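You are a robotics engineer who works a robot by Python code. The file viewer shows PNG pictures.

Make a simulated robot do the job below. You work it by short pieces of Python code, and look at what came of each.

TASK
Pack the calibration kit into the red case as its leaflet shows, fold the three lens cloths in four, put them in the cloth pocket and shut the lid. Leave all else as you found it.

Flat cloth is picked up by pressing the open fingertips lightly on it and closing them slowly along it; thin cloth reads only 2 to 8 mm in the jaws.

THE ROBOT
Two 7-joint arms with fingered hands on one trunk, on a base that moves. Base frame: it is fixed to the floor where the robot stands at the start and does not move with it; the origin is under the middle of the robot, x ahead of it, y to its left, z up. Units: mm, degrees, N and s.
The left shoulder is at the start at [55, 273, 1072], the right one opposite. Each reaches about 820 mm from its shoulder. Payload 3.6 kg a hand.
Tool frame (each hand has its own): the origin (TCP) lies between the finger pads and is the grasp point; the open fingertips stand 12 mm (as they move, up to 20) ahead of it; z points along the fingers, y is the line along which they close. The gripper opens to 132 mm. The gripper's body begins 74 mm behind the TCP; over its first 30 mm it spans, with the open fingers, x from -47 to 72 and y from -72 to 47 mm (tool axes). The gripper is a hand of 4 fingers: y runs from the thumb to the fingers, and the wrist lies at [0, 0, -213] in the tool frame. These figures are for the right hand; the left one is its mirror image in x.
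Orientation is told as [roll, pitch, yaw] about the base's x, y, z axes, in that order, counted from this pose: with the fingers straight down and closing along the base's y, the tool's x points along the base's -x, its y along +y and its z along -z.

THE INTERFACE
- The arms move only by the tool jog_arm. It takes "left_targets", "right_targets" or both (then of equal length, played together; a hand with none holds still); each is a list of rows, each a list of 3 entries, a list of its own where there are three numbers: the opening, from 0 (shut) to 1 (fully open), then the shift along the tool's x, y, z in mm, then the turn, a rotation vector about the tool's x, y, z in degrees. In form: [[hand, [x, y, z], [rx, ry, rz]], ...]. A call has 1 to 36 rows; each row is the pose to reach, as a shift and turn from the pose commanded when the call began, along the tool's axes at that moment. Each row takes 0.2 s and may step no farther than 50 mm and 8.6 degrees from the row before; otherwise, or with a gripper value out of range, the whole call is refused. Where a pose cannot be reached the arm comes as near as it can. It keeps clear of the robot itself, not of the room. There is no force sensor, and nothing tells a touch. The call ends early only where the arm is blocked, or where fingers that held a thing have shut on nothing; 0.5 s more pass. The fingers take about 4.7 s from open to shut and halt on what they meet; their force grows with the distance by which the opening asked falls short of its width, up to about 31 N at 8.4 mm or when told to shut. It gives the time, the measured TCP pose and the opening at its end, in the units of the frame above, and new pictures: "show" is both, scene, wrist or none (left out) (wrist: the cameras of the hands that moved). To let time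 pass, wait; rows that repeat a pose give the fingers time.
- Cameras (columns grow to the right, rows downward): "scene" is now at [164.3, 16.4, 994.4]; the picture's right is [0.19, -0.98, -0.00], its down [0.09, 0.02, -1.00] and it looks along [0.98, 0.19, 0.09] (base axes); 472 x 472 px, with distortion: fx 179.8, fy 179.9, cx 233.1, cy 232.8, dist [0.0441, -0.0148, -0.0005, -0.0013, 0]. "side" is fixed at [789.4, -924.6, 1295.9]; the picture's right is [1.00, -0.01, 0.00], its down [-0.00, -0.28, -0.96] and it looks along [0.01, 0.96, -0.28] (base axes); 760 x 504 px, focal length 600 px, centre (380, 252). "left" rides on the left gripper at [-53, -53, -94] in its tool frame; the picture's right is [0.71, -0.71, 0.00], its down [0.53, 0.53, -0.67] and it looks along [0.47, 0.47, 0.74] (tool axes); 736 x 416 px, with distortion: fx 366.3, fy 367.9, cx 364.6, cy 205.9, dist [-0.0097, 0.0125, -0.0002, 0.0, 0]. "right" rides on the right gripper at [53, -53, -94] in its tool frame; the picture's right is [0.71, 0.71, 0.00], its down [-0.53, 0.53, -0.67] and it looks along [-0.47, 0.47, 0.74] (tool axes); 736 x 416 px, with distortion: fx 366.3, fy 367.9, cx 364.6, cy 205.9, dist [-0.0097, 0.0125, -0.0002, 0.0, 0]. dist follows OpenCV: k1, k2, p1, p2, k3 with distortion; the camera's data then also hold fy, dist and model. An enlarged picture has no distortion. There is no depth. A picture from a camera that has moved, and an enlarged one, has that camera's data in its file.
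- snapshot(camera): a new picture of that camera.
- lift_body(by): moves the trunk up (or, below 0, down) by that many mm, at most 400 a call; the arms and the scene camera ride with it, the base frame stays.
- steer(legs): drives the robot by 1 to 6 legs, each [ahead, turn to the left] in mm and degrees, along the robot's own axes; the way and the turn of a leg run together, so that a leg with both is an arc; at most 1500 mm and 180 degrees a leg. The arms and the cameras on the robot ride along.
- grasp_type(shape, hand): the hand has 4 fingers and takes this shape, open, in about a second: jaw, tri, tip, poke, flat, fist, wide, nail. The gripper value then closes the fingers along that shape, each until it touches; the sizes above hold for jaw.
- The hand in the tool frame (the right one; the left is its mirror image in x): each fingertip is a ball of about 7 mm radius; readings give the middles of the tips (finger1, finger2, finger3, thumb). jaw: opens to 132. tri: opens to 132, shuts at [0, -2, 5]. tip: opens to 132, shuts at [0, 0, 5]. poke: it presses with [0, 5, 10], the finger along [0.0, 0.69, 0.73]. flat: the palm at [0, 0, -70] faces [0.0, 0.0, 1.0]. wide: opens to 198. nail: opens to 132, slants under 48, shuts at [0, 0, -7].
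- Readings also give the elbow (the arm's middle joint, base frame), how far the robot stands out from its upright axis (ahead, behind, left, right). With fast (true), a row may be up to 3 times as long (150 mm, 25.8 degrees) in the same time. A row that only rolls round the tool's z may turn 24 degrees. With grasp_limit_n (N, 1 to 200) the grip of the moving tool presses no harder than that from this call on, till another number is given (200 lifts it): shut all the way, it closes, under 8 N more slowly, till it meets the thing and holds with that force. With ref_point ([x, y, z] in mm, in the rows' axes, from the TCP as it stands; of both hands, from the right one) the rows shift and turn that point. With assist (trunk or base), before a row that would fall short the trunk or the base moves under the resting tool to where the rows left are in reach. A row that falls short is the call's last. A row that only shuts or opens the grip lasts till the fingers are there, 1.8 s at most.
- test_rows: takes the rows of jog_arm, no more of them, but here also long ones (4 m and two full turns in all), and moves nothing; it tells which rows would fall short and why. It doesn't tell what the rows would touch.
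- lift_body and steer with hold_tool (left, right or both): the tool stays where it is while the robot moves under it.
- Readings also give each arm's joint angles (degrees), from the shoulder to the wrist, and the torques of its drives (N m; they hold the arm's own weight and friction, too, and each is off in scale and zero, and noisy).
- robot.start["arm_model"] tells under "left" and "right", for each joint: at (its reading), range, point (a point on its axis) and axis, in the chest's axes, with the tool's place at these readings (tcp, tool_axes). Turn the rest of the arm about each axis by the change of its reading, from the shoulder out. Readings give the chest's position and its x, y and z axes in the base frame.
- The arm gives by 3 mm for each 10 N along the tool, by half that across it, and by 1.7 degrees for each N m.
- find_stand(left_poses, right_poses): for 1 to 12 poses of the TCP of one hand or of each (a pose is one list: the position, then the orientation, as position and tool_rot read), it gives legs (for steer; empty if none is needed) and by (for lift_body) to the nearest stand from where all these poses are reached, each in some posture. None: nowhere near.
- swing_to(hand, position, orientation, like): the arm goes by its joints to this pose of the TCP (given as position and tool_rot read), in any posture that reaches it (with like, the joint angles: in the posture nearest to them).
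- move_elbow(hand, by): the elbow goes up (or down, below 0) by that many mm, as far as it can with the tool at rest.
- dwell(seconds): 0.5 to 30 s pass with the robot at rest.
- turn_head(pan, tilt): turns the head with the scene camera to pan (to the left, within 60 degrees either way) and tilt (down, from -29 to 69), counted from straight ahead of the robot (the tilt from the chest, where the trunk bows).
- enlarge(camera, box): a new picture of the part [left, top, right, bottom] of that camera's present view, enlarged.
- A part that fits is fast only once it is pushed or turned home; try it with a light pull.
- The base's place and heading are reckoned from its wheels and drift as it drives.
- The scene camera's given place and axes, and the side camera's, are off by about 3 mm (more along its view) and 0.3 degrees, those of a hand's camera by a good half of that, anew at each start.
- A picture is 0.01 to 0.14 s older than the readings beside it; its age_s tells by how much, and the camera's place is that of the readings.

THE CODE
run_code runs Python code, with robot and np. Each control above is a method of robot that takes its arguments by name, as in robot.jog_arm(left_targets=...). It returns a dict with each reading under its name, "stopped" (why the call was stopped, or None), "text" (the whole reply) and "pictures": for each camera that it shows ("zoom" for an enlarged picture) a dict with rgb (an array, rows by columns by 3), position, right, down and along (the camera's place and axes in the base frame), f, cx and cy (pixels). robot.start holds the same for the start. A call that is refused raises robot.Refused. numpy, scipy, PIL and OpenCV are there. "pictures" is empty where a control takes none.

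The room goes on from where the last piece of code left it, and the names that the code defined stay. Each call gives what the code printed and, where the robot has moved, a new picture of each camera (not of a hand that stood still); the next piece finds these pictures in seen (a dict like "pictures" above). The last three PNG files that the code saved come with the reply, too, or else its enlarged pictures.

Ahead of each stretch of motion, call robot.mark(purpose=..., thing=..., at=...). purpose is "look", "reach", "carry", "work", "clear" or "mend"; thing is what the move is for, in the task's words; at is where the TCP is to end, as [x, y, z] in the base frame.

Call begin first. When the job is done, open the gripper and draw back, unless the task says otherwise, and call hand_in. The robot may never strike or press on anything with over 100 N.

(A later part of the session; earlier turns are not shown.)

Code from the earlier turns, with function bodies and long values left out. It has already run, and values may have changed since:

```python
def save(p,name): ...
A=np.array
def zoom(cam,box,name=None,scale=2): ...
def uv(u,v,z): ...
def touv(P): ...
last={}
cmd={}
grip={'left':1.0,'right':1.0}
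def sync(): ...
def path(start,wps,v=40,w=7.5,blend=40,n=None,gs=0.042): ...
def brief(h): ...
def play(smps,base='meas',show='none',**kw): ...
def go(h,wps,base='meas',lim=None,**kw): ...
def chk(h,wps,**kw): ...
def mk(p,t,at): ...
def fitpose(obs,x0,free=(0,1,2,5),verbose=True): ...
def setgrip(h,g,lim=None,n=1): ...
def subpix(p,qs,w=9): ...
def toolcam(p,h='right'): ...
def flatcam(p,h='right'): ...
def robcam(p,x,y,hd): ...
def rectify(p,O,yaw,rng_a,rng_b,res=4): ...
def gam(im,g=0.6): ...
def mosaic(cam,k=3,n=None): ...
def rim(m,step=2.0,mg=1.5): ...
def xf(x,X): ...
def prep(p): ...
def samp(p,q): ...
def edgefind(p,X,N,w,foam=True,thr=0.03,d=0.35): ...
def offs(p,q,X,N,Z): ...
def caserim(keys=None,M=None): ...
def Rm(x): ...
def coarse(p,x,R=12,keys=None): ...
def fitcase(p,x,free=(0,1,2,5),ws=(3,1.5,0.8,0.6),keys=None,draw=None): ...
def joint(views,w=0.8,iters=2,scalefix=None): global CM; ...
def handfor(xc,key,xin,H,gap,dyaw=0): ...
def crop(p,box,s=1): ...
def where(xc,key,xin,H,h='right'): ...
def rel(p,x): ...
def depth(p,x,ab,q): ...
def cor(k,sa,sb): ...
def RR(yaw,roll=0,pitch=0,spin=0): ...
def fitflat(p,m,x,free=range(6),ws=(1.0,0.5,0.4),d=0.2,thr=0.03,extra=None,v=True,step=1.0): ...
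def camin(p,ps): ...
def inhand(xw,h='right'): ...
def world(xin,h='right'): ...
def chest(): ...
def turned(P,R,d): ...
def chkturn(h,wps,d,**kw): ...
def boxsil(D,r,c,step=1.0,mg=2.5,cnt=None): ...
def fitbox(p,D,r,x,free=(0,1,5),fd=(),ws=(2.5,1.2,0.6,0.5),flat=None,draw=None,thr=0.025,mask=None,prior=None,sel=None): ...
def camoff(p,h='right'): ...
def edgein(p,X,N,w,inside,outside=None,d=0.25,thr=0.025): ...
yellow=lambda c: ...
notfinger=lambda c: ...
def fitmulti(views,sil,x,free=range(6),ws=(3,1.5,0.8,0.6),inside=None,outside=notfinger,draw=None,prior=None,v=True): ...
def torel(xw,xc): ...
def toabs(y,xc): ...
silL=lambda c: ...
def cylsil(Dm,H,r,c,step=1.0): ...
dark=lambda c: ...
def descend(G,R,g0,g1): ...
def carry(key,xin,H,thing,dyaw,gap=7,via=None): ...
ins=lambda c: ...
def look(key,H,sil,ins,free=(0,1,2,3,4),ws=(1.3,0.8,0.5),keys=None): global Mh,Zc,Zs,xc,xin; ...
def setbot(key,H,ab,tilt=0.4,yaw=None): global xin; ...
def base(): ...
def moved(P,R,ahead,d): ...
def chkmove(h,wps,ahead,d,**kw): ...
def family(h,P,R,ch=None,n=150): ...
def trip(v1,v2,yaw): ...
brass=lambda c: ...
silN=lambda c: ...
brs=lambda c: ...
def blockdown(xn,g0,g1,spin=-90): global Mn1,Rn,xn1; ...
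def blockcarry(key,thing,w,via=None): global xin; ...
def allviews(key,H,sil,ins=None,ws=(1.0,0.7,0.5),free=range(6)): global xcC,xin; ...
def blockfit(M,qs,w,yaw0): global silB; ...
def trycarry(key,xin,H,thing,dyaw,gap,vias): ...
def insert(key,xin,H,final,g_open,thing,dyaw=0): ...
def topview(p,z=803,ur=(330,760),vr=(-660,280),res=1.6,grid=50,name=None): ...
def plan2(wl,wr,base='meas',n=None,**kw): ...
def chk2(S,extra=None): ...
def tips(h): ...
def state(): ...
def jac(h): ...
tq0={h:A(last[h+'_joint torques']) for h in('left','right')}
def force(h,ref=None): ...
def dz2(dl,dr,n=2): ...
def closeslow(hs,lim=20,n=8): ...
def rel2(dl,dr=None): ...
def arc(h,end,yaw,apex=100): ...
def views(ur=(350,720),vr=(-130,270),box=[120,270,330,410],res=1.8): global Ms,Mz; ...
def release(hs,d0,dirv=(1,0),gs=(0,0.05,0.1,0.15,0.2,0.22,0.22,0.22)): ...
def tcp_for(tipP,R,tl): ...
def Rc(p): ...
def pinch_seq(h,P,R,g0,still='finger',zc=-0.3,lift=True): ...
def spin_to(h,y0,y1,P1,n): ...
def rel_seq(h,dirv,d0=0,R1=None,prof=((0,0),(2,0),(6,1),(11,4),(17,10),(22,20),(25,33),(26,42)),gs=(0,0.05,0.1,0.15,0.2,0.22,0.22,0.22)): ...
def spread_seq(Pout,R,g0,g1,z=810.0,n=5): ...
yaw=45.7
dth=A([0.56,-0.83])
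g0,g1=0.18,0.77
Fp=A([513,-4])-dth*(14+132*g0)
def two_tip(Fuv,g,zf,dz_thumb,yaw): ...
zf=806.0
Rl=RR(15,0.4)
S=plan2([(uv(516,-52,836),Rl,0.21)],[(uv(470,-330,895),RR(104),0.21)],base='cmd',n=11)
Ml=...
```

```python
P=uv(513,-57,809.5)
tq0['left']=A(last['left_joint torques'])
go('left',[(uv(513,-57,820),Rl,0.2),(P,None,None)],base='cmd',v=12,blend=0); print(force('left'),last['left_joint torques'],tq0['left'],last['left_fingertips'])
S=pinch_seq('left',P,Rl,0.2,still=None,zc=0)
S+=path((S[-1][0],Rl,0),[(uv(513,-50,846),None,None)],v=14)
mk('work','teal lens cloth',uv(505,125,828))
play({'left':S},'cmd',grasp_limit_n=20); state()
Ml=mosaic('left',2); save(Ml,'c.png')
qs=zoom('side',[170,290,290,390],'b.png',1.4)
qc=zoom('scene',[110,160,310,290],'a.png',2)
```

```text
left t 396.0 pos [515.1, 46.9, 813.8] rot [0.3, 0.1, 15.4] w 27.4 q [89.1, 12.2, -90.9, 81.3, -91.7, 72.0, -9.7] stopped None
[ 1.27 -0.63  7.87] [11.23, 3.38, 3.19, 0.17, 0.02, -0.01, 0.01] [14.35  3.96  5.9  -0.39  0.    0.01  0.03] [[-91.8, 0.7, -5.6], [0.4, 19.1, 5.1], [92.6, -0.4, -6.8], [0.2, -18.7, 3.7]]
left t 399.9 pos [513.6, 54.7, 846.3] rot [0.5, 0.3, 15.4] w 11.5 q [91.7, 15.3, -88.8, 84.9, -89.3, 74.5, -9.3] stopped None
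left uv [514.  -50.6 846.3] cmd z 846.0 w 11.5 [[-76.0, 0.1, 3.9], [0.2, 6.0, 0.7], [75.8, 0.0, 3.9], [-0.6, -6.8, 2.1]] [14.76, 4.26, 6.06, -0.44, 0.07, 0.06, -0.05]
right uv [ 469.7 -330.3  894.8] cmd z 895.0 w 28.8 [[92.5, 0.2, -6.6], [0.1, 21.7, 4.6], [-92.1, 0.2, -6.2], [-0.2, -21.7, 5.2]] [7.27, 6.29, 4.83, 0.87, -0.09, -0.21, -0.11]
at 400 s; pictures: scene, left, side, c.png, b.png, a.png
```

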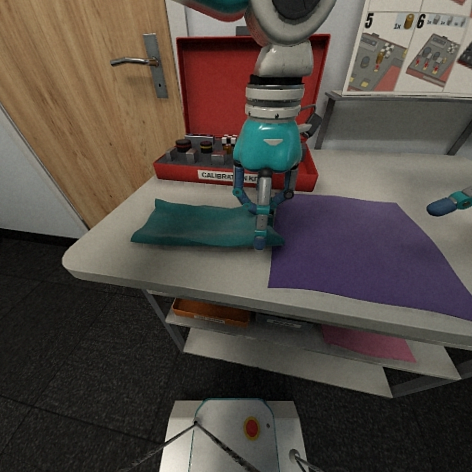

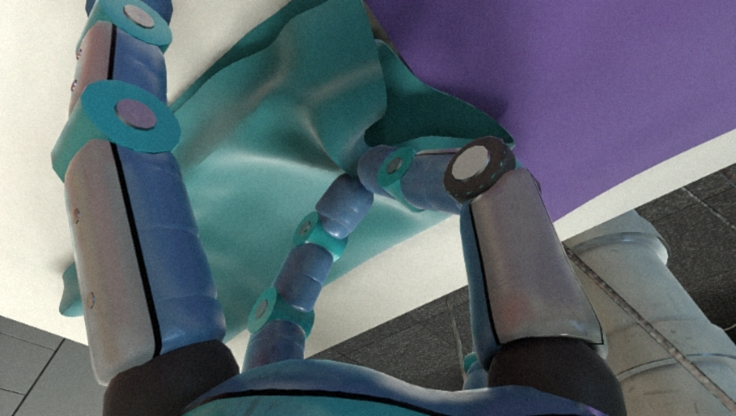

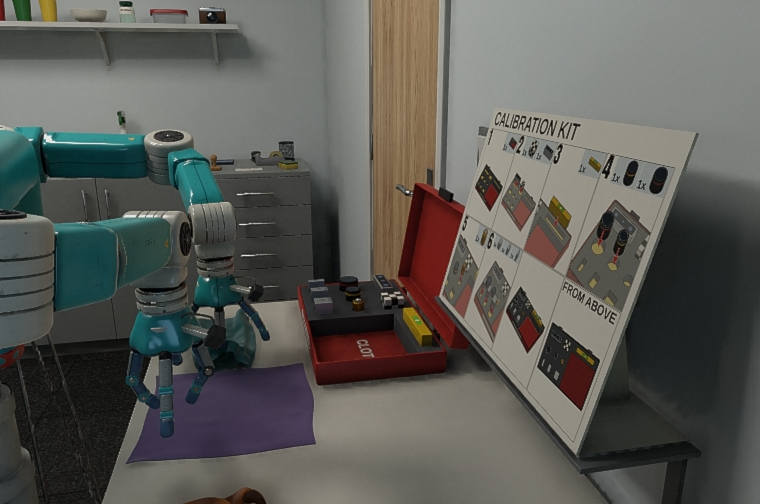

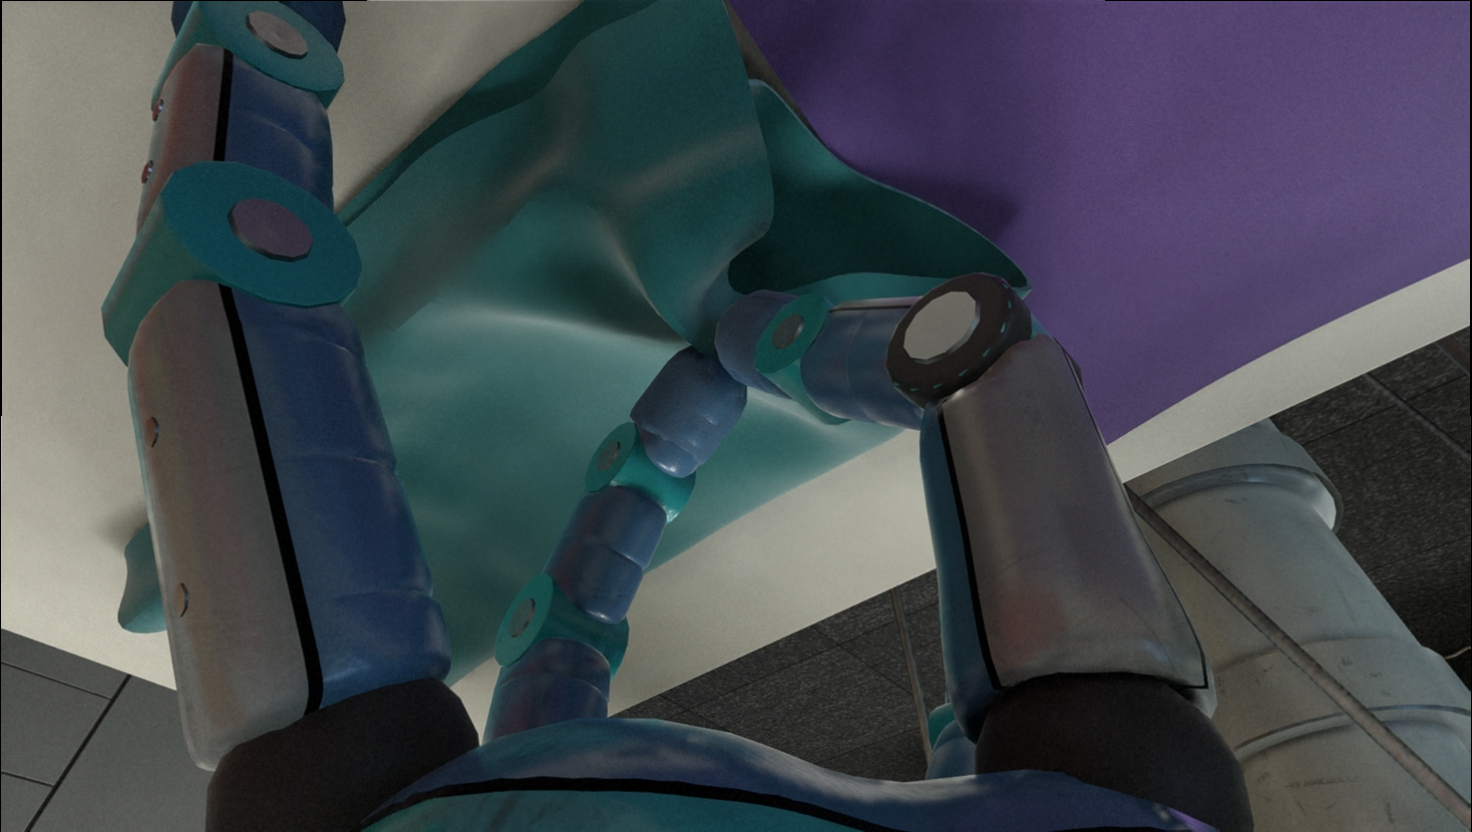

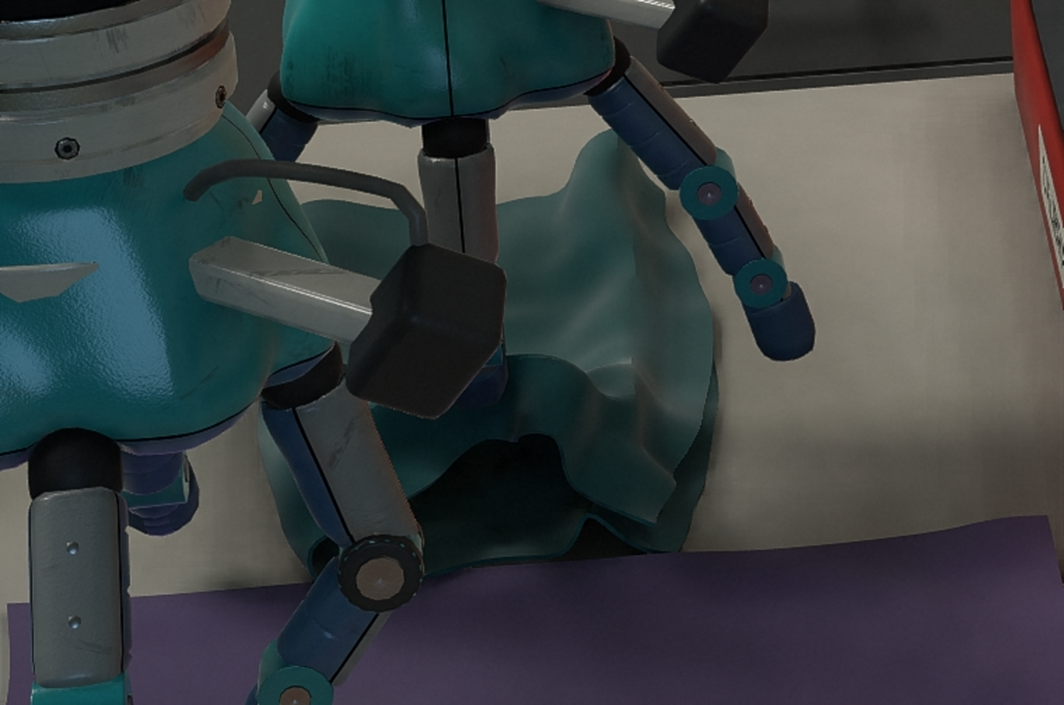

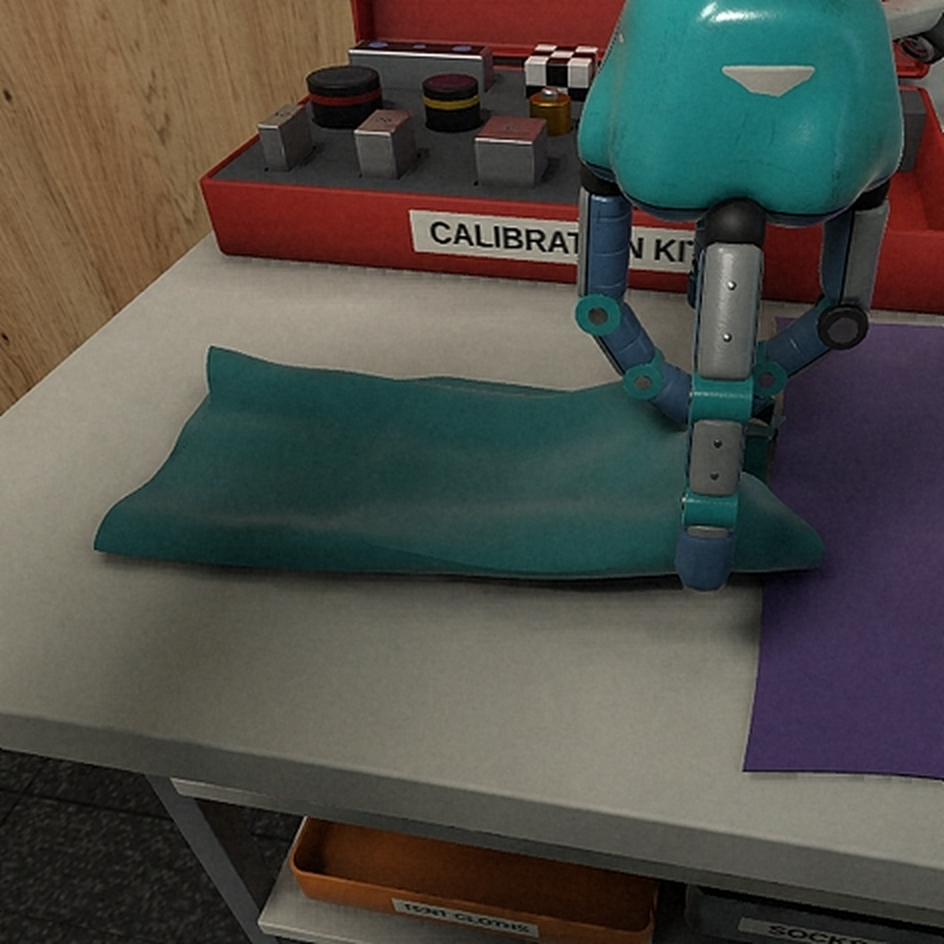

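```python
mk('mend','teal lens cloth',uv(513,-26,834))
S=[(uv(513,v,z),Rl,g) for v,z,g in [(-52,836,0),(-54,822,0),(-54,815,0),(-54,813,0.06),(-54,812.5,0.11),(-54,812,0.14),(-54,811.5,0.17),(-54,811.5,0.2),(-54,811.5,0.2),(-50,811,0.2),(-42,811,0.2),(-34,811,0.2),(-29,811,0.2),(-28,816,0.2),(-29,826,0.24),(-30,834,0.28),(-30,835,0.3)]]
play({'left':S},'cmd'); state()
Ml=mosaic('left',2); save(Ml,'c.png')
topview(Ml,z=803,ur=(440,600),vr=(-110,50),res=4,grid=20,name='a.png'); print([touv(t).round(1) for t in tips('left')])
qs=zoom('side',[170,290,290,390],'b.png',1.4)
```

```text
left t 404.1 pos [508.9, 74.6, 835.4] rot [0.5, 0.3, 15.4] w 38.6 q [90.2, 18.2, -90.0, 87.5, -90.6, 73.2, -9.6] stopped None
left uv [513.5 -30.1 835.4] cmd z 835.0 w 38.6 [[-95.6, -0.7, -9.4], [0.0, 26.3, 4.4], [96.3, -0.1, -8.7], [-0.1, -25.9, 5.4]] [13.75, 3.57, 5.66, -0.32, -0.04, -0.01, -0.01]
right uv [ 469.7 -330.3  894.9] cmd z 895.0 w 28.8 [[92.5, 0.2, -6.6], [0.1, 21.7, 4.6], [-92.1, 0.2, -6.2], [-0.2, -21.7, 5.2]] [7.6, 6.37, 4.83, 0.63, -0.11, -0.17, -0.08]
[array([609. , -24.8, 844.3]), array([511.7,  -3.9, 831.2]), array([417.4, -36.5, 844.6]), array([515.2, -55.9, 829.8])]
at 404 s; pictures: scene, left, side, c.png, a.png, b.png
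```

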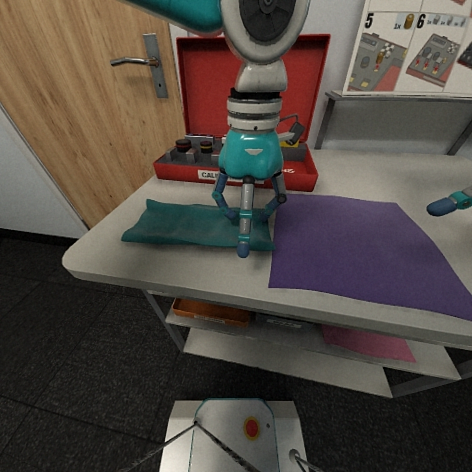

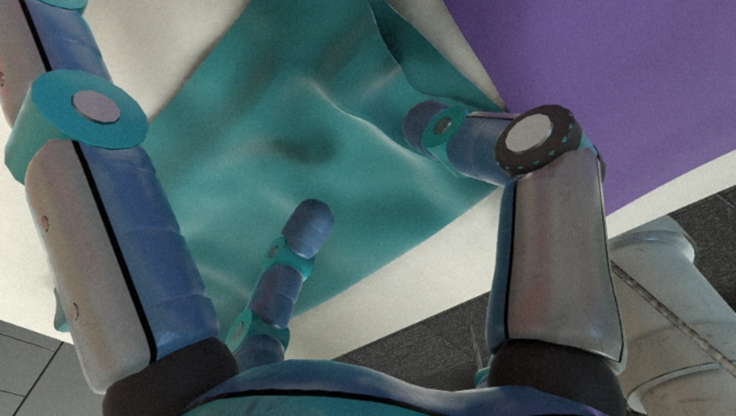

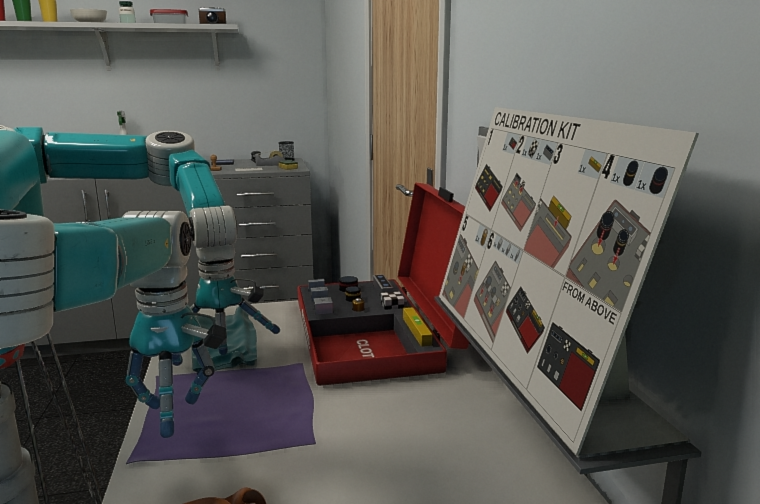

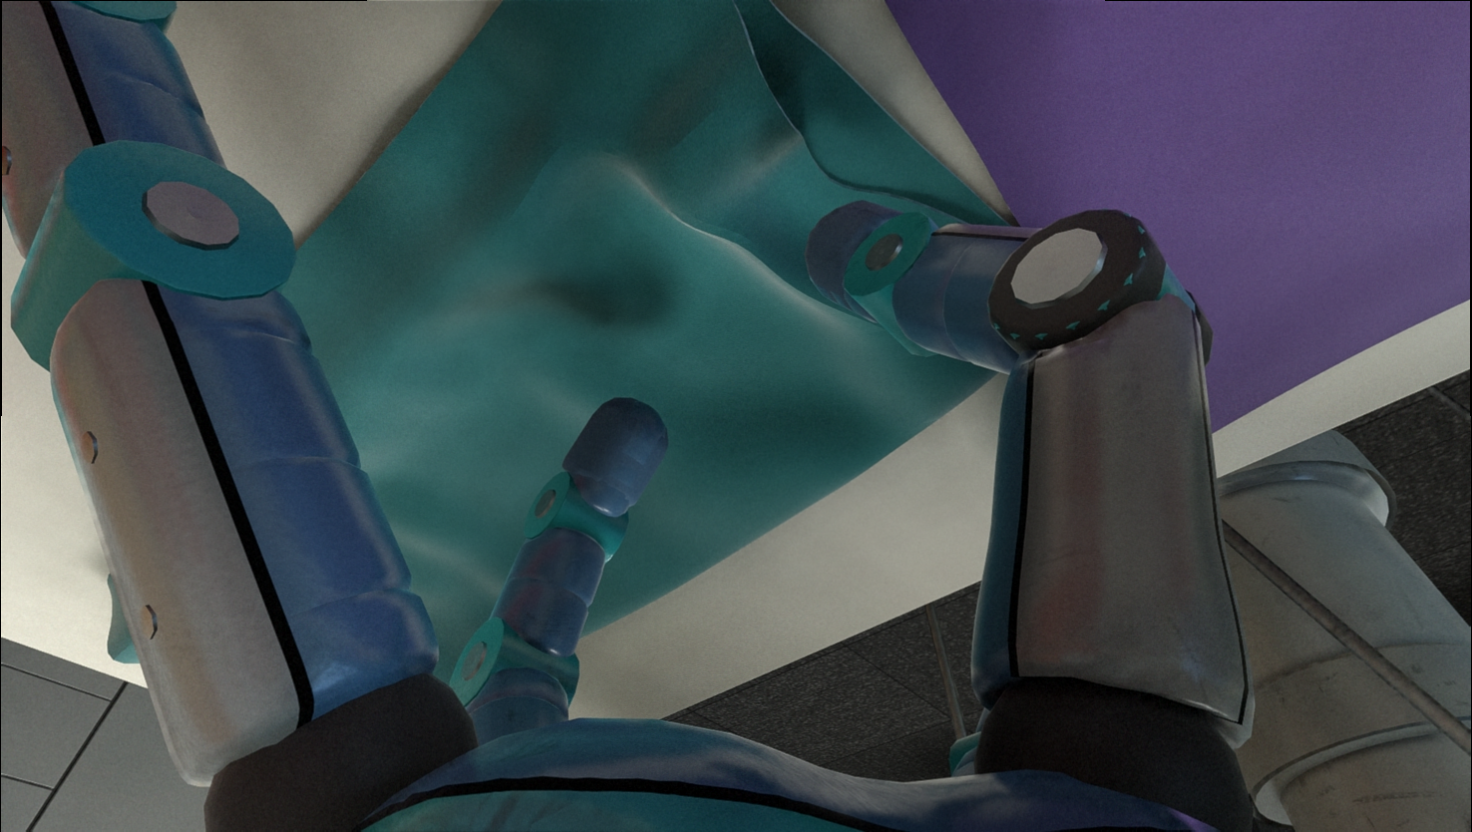

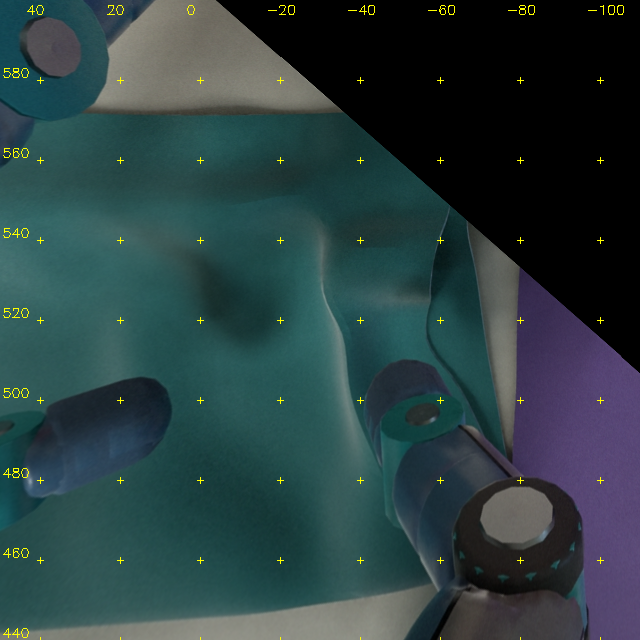

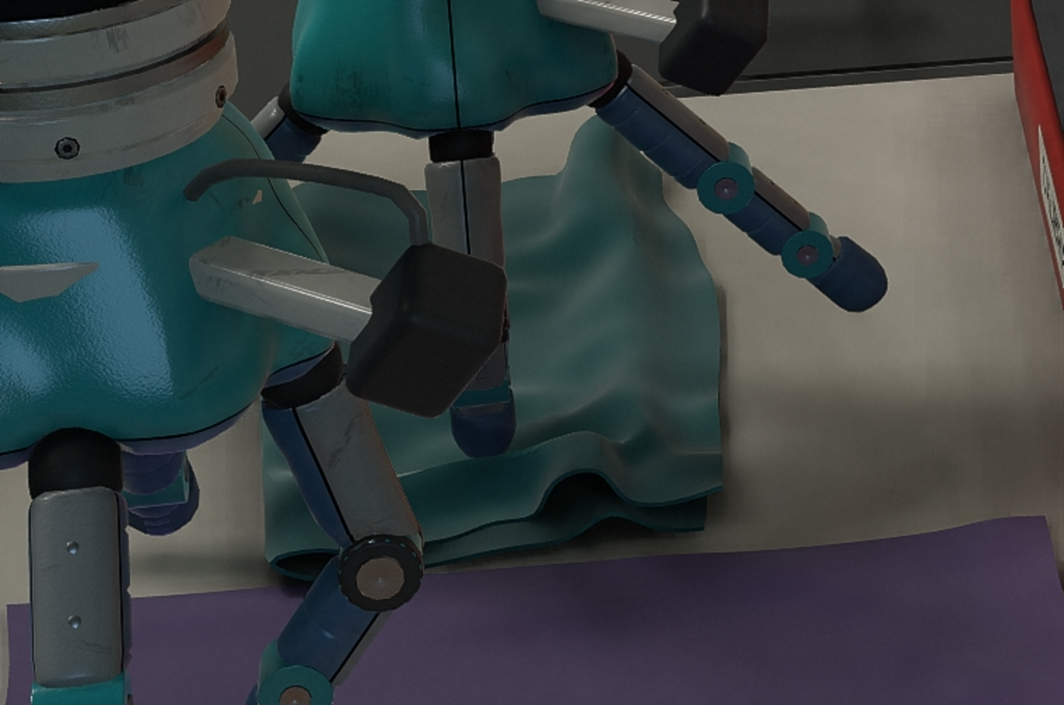

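```python
Rl=RR(16,0.4)
Sp=spread_seq((510,-54.5),Rl,0.21,0.32,z=810.0,n=4)
mk('reach','teal lens cloth',Sp[4][0])
tq0['left']=A(last['left_joint torques'])
S=[(Sp[0][0]+[0,0,4],Rl,0.26),(Sp[0][0],Rl,0.22)]+Sp[1:10]+[Sp[9]]
play({'left':S},'cmd'); state(); print([touv(t).round(1) for t in tips('left')])
Ml=mosaic('left',2); save(Ml,'c.png')
topview(Ml,z=803,ur=(440,600),vr=(-110,50),res=4,grid=20,name='a.png'); 
```

```text
left t 406.9 pos [507.7, 62.8, 812.0] rot [0.4, 0.2, 15.9] w 34.7 q [88.4, 15.2, -91.4, 84.9, -92.4, 71.7, -8.5] stopped None
left uv [509.9 -41.5 812. ] cmd z 810.0 w 34.7 [[-95.6, -0.7, -9.4], [0.0, 21.7, 2.7], [94.6, 0.0, -7.4], [0.5, -22.3, 2.9]] [12.48, 3.18, 4.56, 0.17, 0.13, -0.06, 0.06]
right uv [ 469.3 -330.2  895.2] cmd z 895.0 w 28.8 [[92.5, 0.2, -6.6], [0.1, 21.7, 4.6], [-92.1, 0.2, -6.2], [-0.2, -21.7, 5.2]] [7.26, 6.51, 4.37, 0.56, -0.14, -0.14, -0.08]
[array([605.3, -35.2, 821.1]), array([508.3, -19.8, 809.5]), array([415.6, -48.4, 819.7]), array([511. , -63.7, 808.9])]
at 407 s; pictures: scene, left, side, c.png, a.png
```

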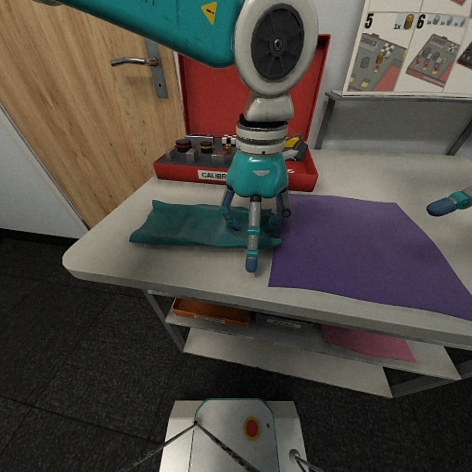

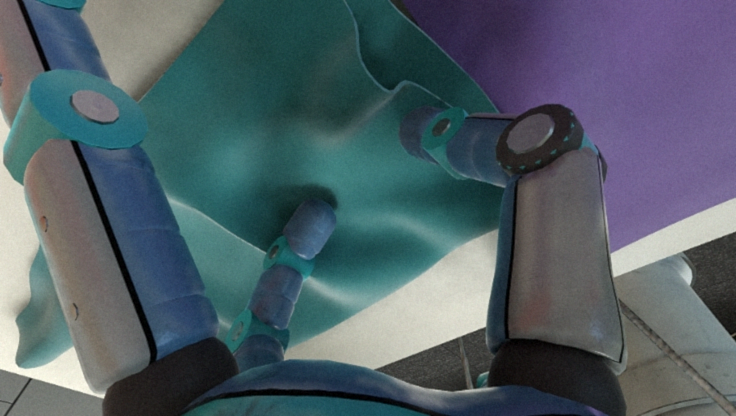

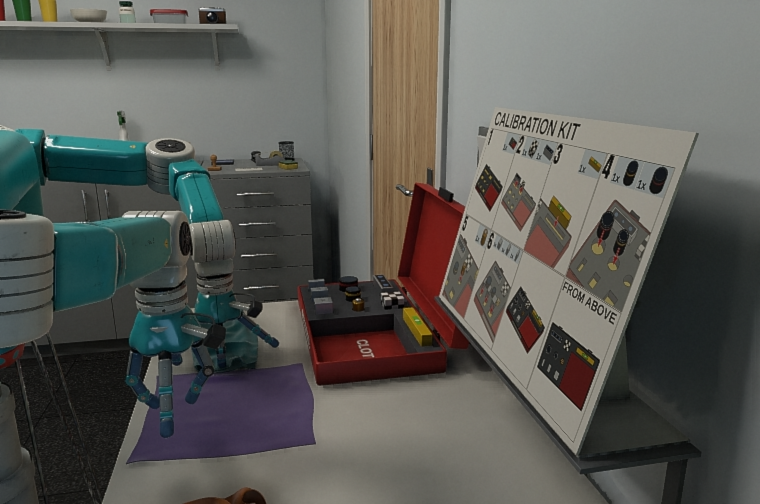

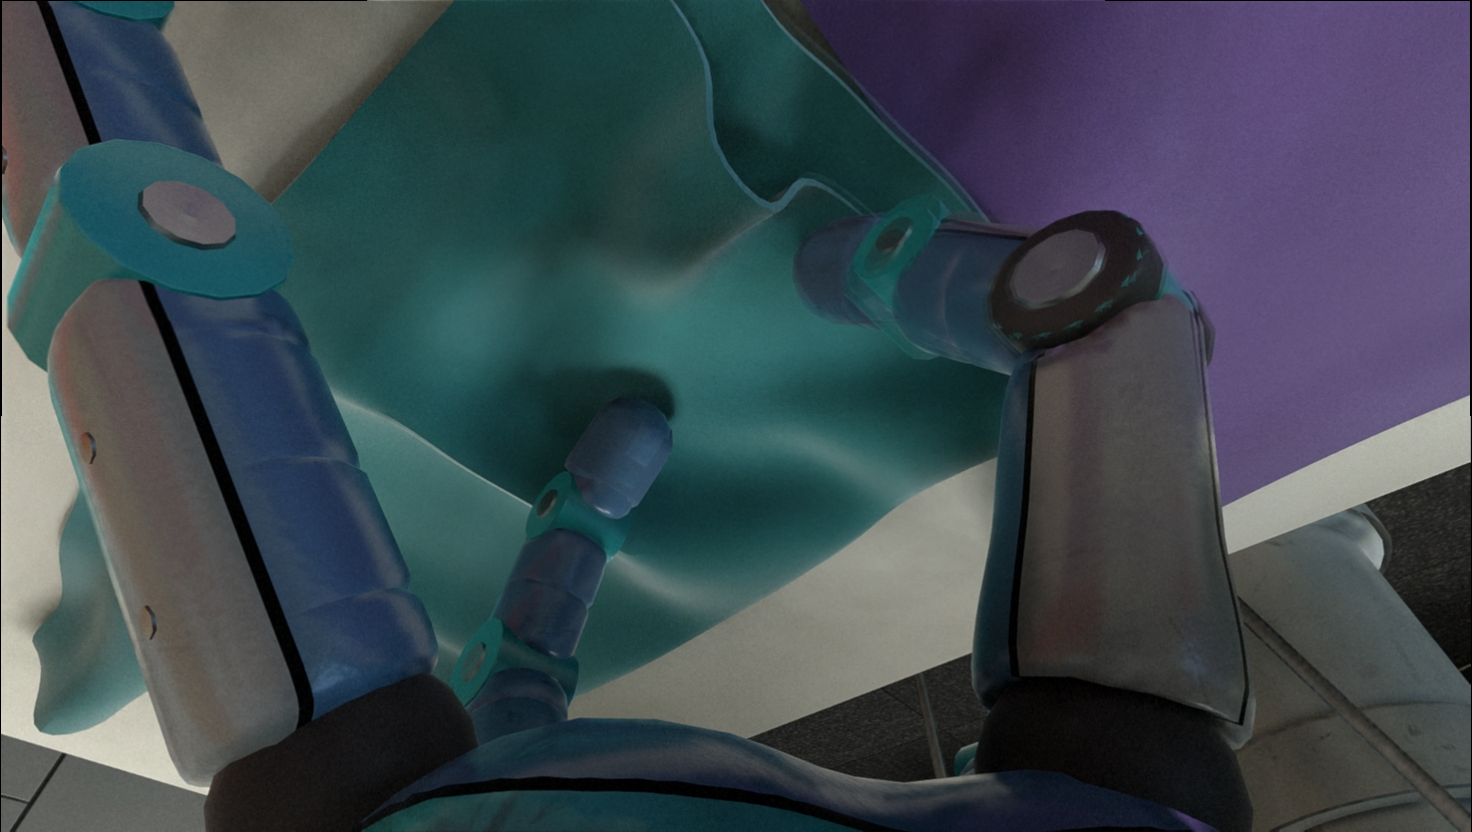

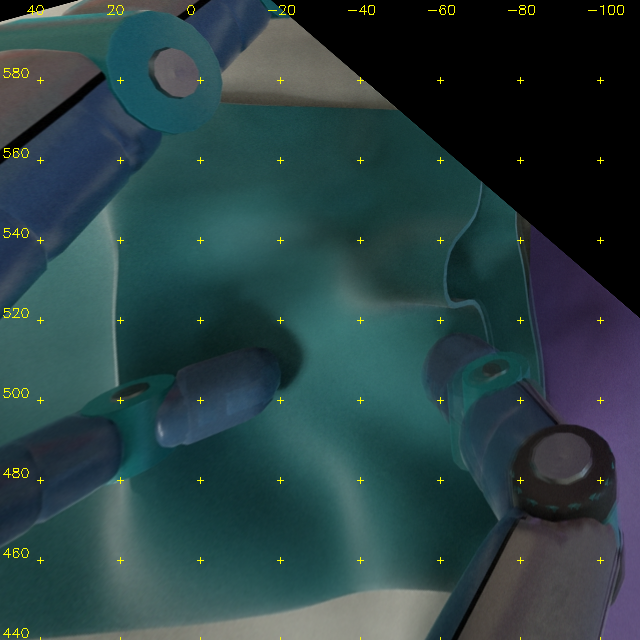

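```python
P=cmd['left'][0]+[0,0,-0.7]
S=[(P,Rl,float(g)) for g in np.r_[np.arange(0.30,0.1,-0.025),0.1,0.1]]
S+=[(P+[0,0,1],Rl,0.0),(P+[0,0,8],Rl,0.0)]
S+=path((S[-1][0],Rl,0),[(uv(509,-32,850),None,None)],v=14)
mk('work','teal lens cloth',uv(505,105,828))
play({'left':S},'cmd',grasp_limit_n=20); state()
Ml=mosaic('left',2); save(Ml,'c.png')
qs=zoom('side',[170,290,290,390],'b.png',1.4)
qc=zoom('scene',[110,160,310,290],'a.png',2)
```

```text
left t 412.4 pos [505.1, 71.8, 850.3] rot [0.5, 0.3, 15.8] w 11.8 q [91.5, 19.0, -88.8, 89.2, -89.6, 74.5, -8.1] stopped None
left uv [509.2 -32.1 850.3] cmd z 850.0 w 11.8 [[-75.0, 0.2, 3.1], [0.0, 5.4, 0.3], [75.5, 0.4, 3.8], [-0.1, -8.7, 3.2]] [14.58, 4.41, 6.0, -0.23, 0.05, 0.0, 0.06]
right uv [ 469.7 -330.3  894.9] cmd z 895.0 w 28.8 [[92.5, 0.2, -6.6], [0.1, 21.7, 4.6], [-92.1, 0.2, -6.2], [-0.2, -21.7, 5.2]] [7.67, 6.27, 4.54, 0.83, -0.07, -0.17, -0.1]
at 412 s; pictures: scene, left, side, c.png, b.png, a.png
```

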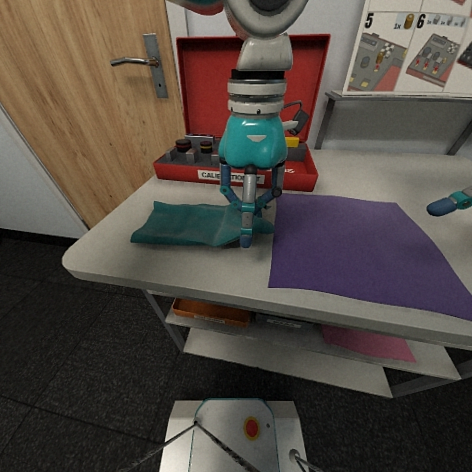

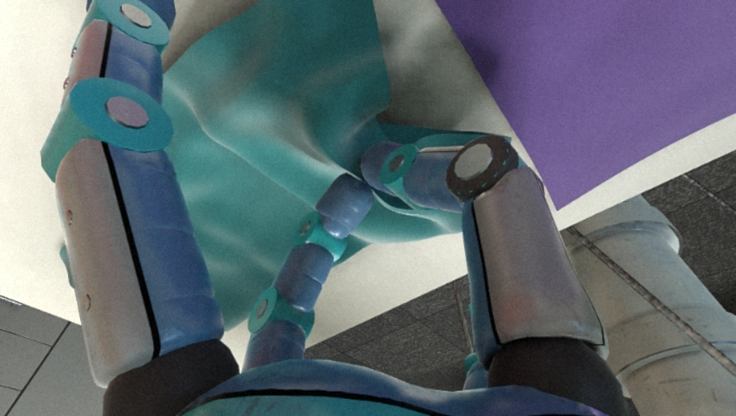

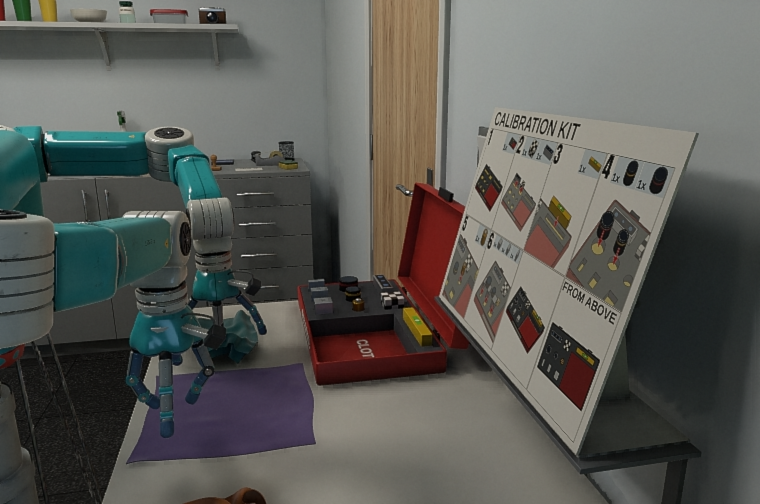

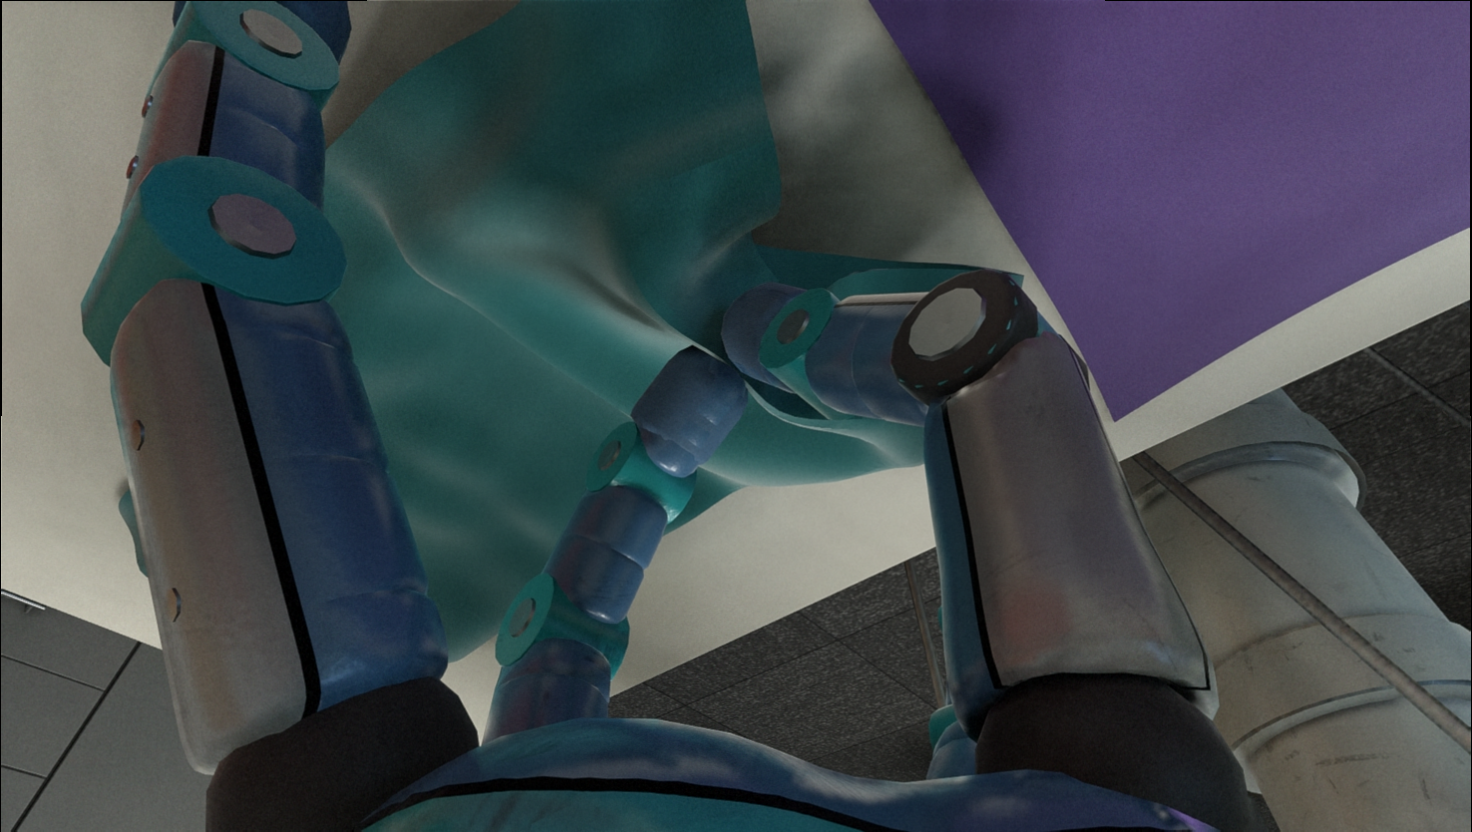

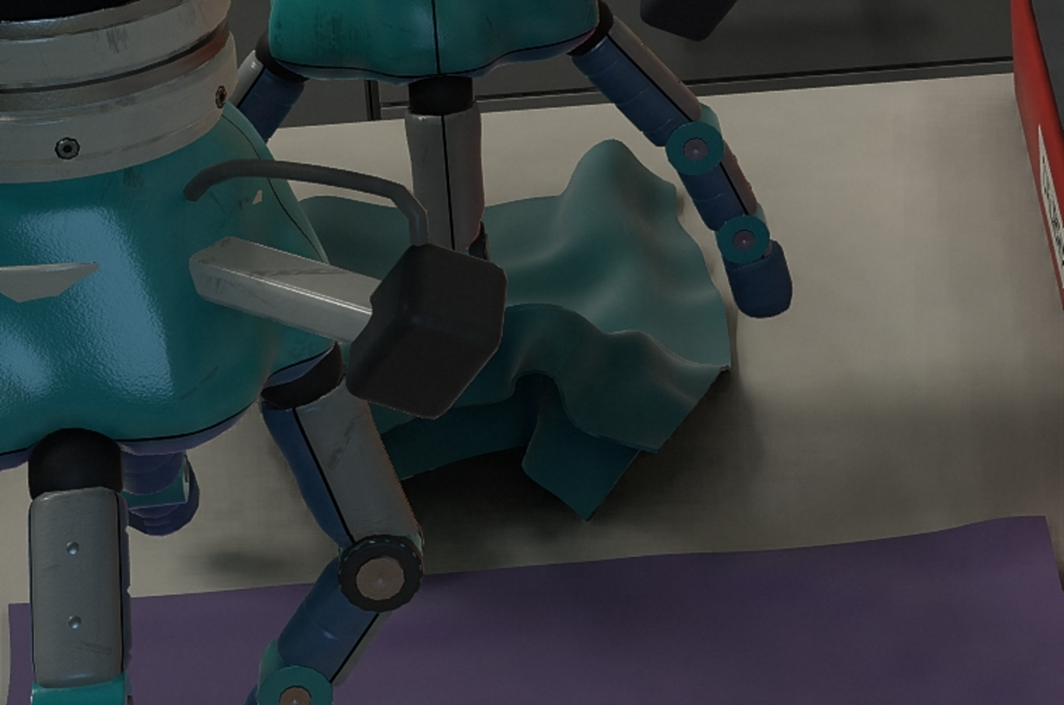

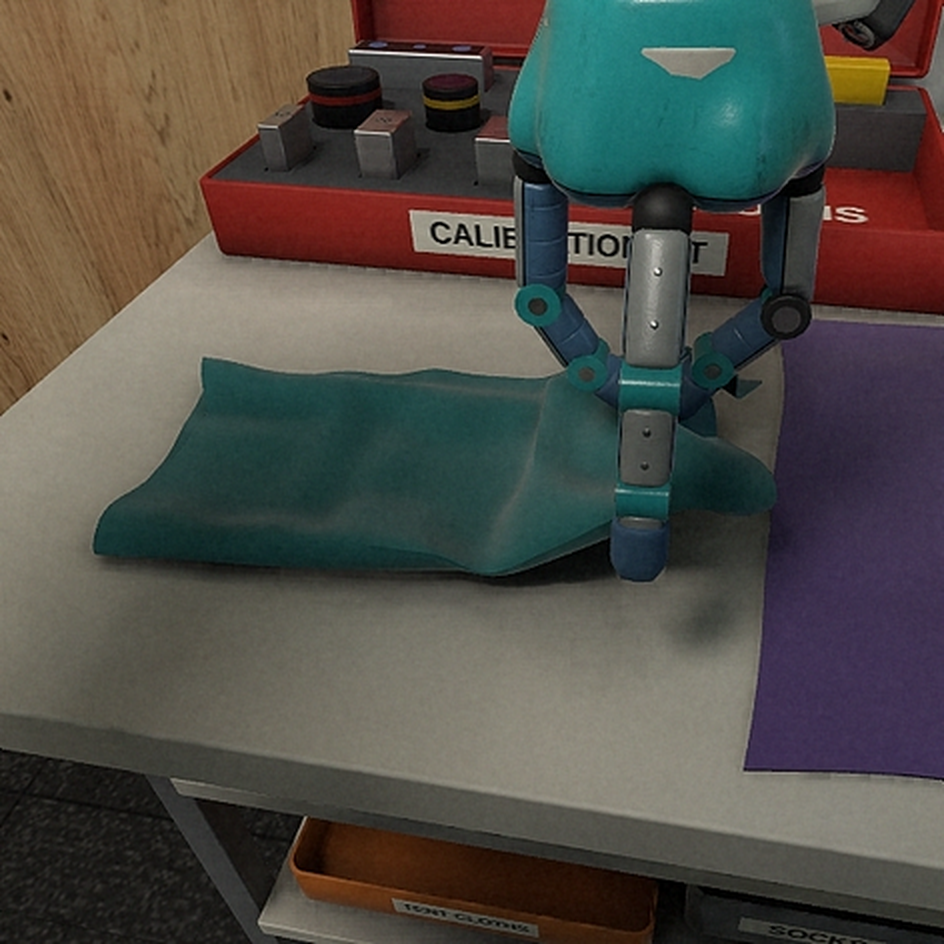

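```python
W=[(uv(508,-8,875),None,None),(uv(507,32,884),RR(13),None),(uv(505,72,872),None,None),(uv(504,102,845),RR(11.7),None)]
go('left',W,base='cmd',v=18,blend=24)
Ml=mosaic('left',2); save(Ml,'c.png')
qs=zoom('side',[170,270,290,370],'b.png',1.4)
qc=zoom('scene',[100,150,260,280],'a.png',2)
```

```text
left t 414.8 pos [473.2, 202.2, 845.3] rot [-0.2, -0.2, 12.0] w 11.8 q [87.3, 41.4, -91.5, 104.8, -92.3, 70.6, -19.1] stopped None
at 415 s; pictures: scene, left, side, c.png, b.png, a.png
```

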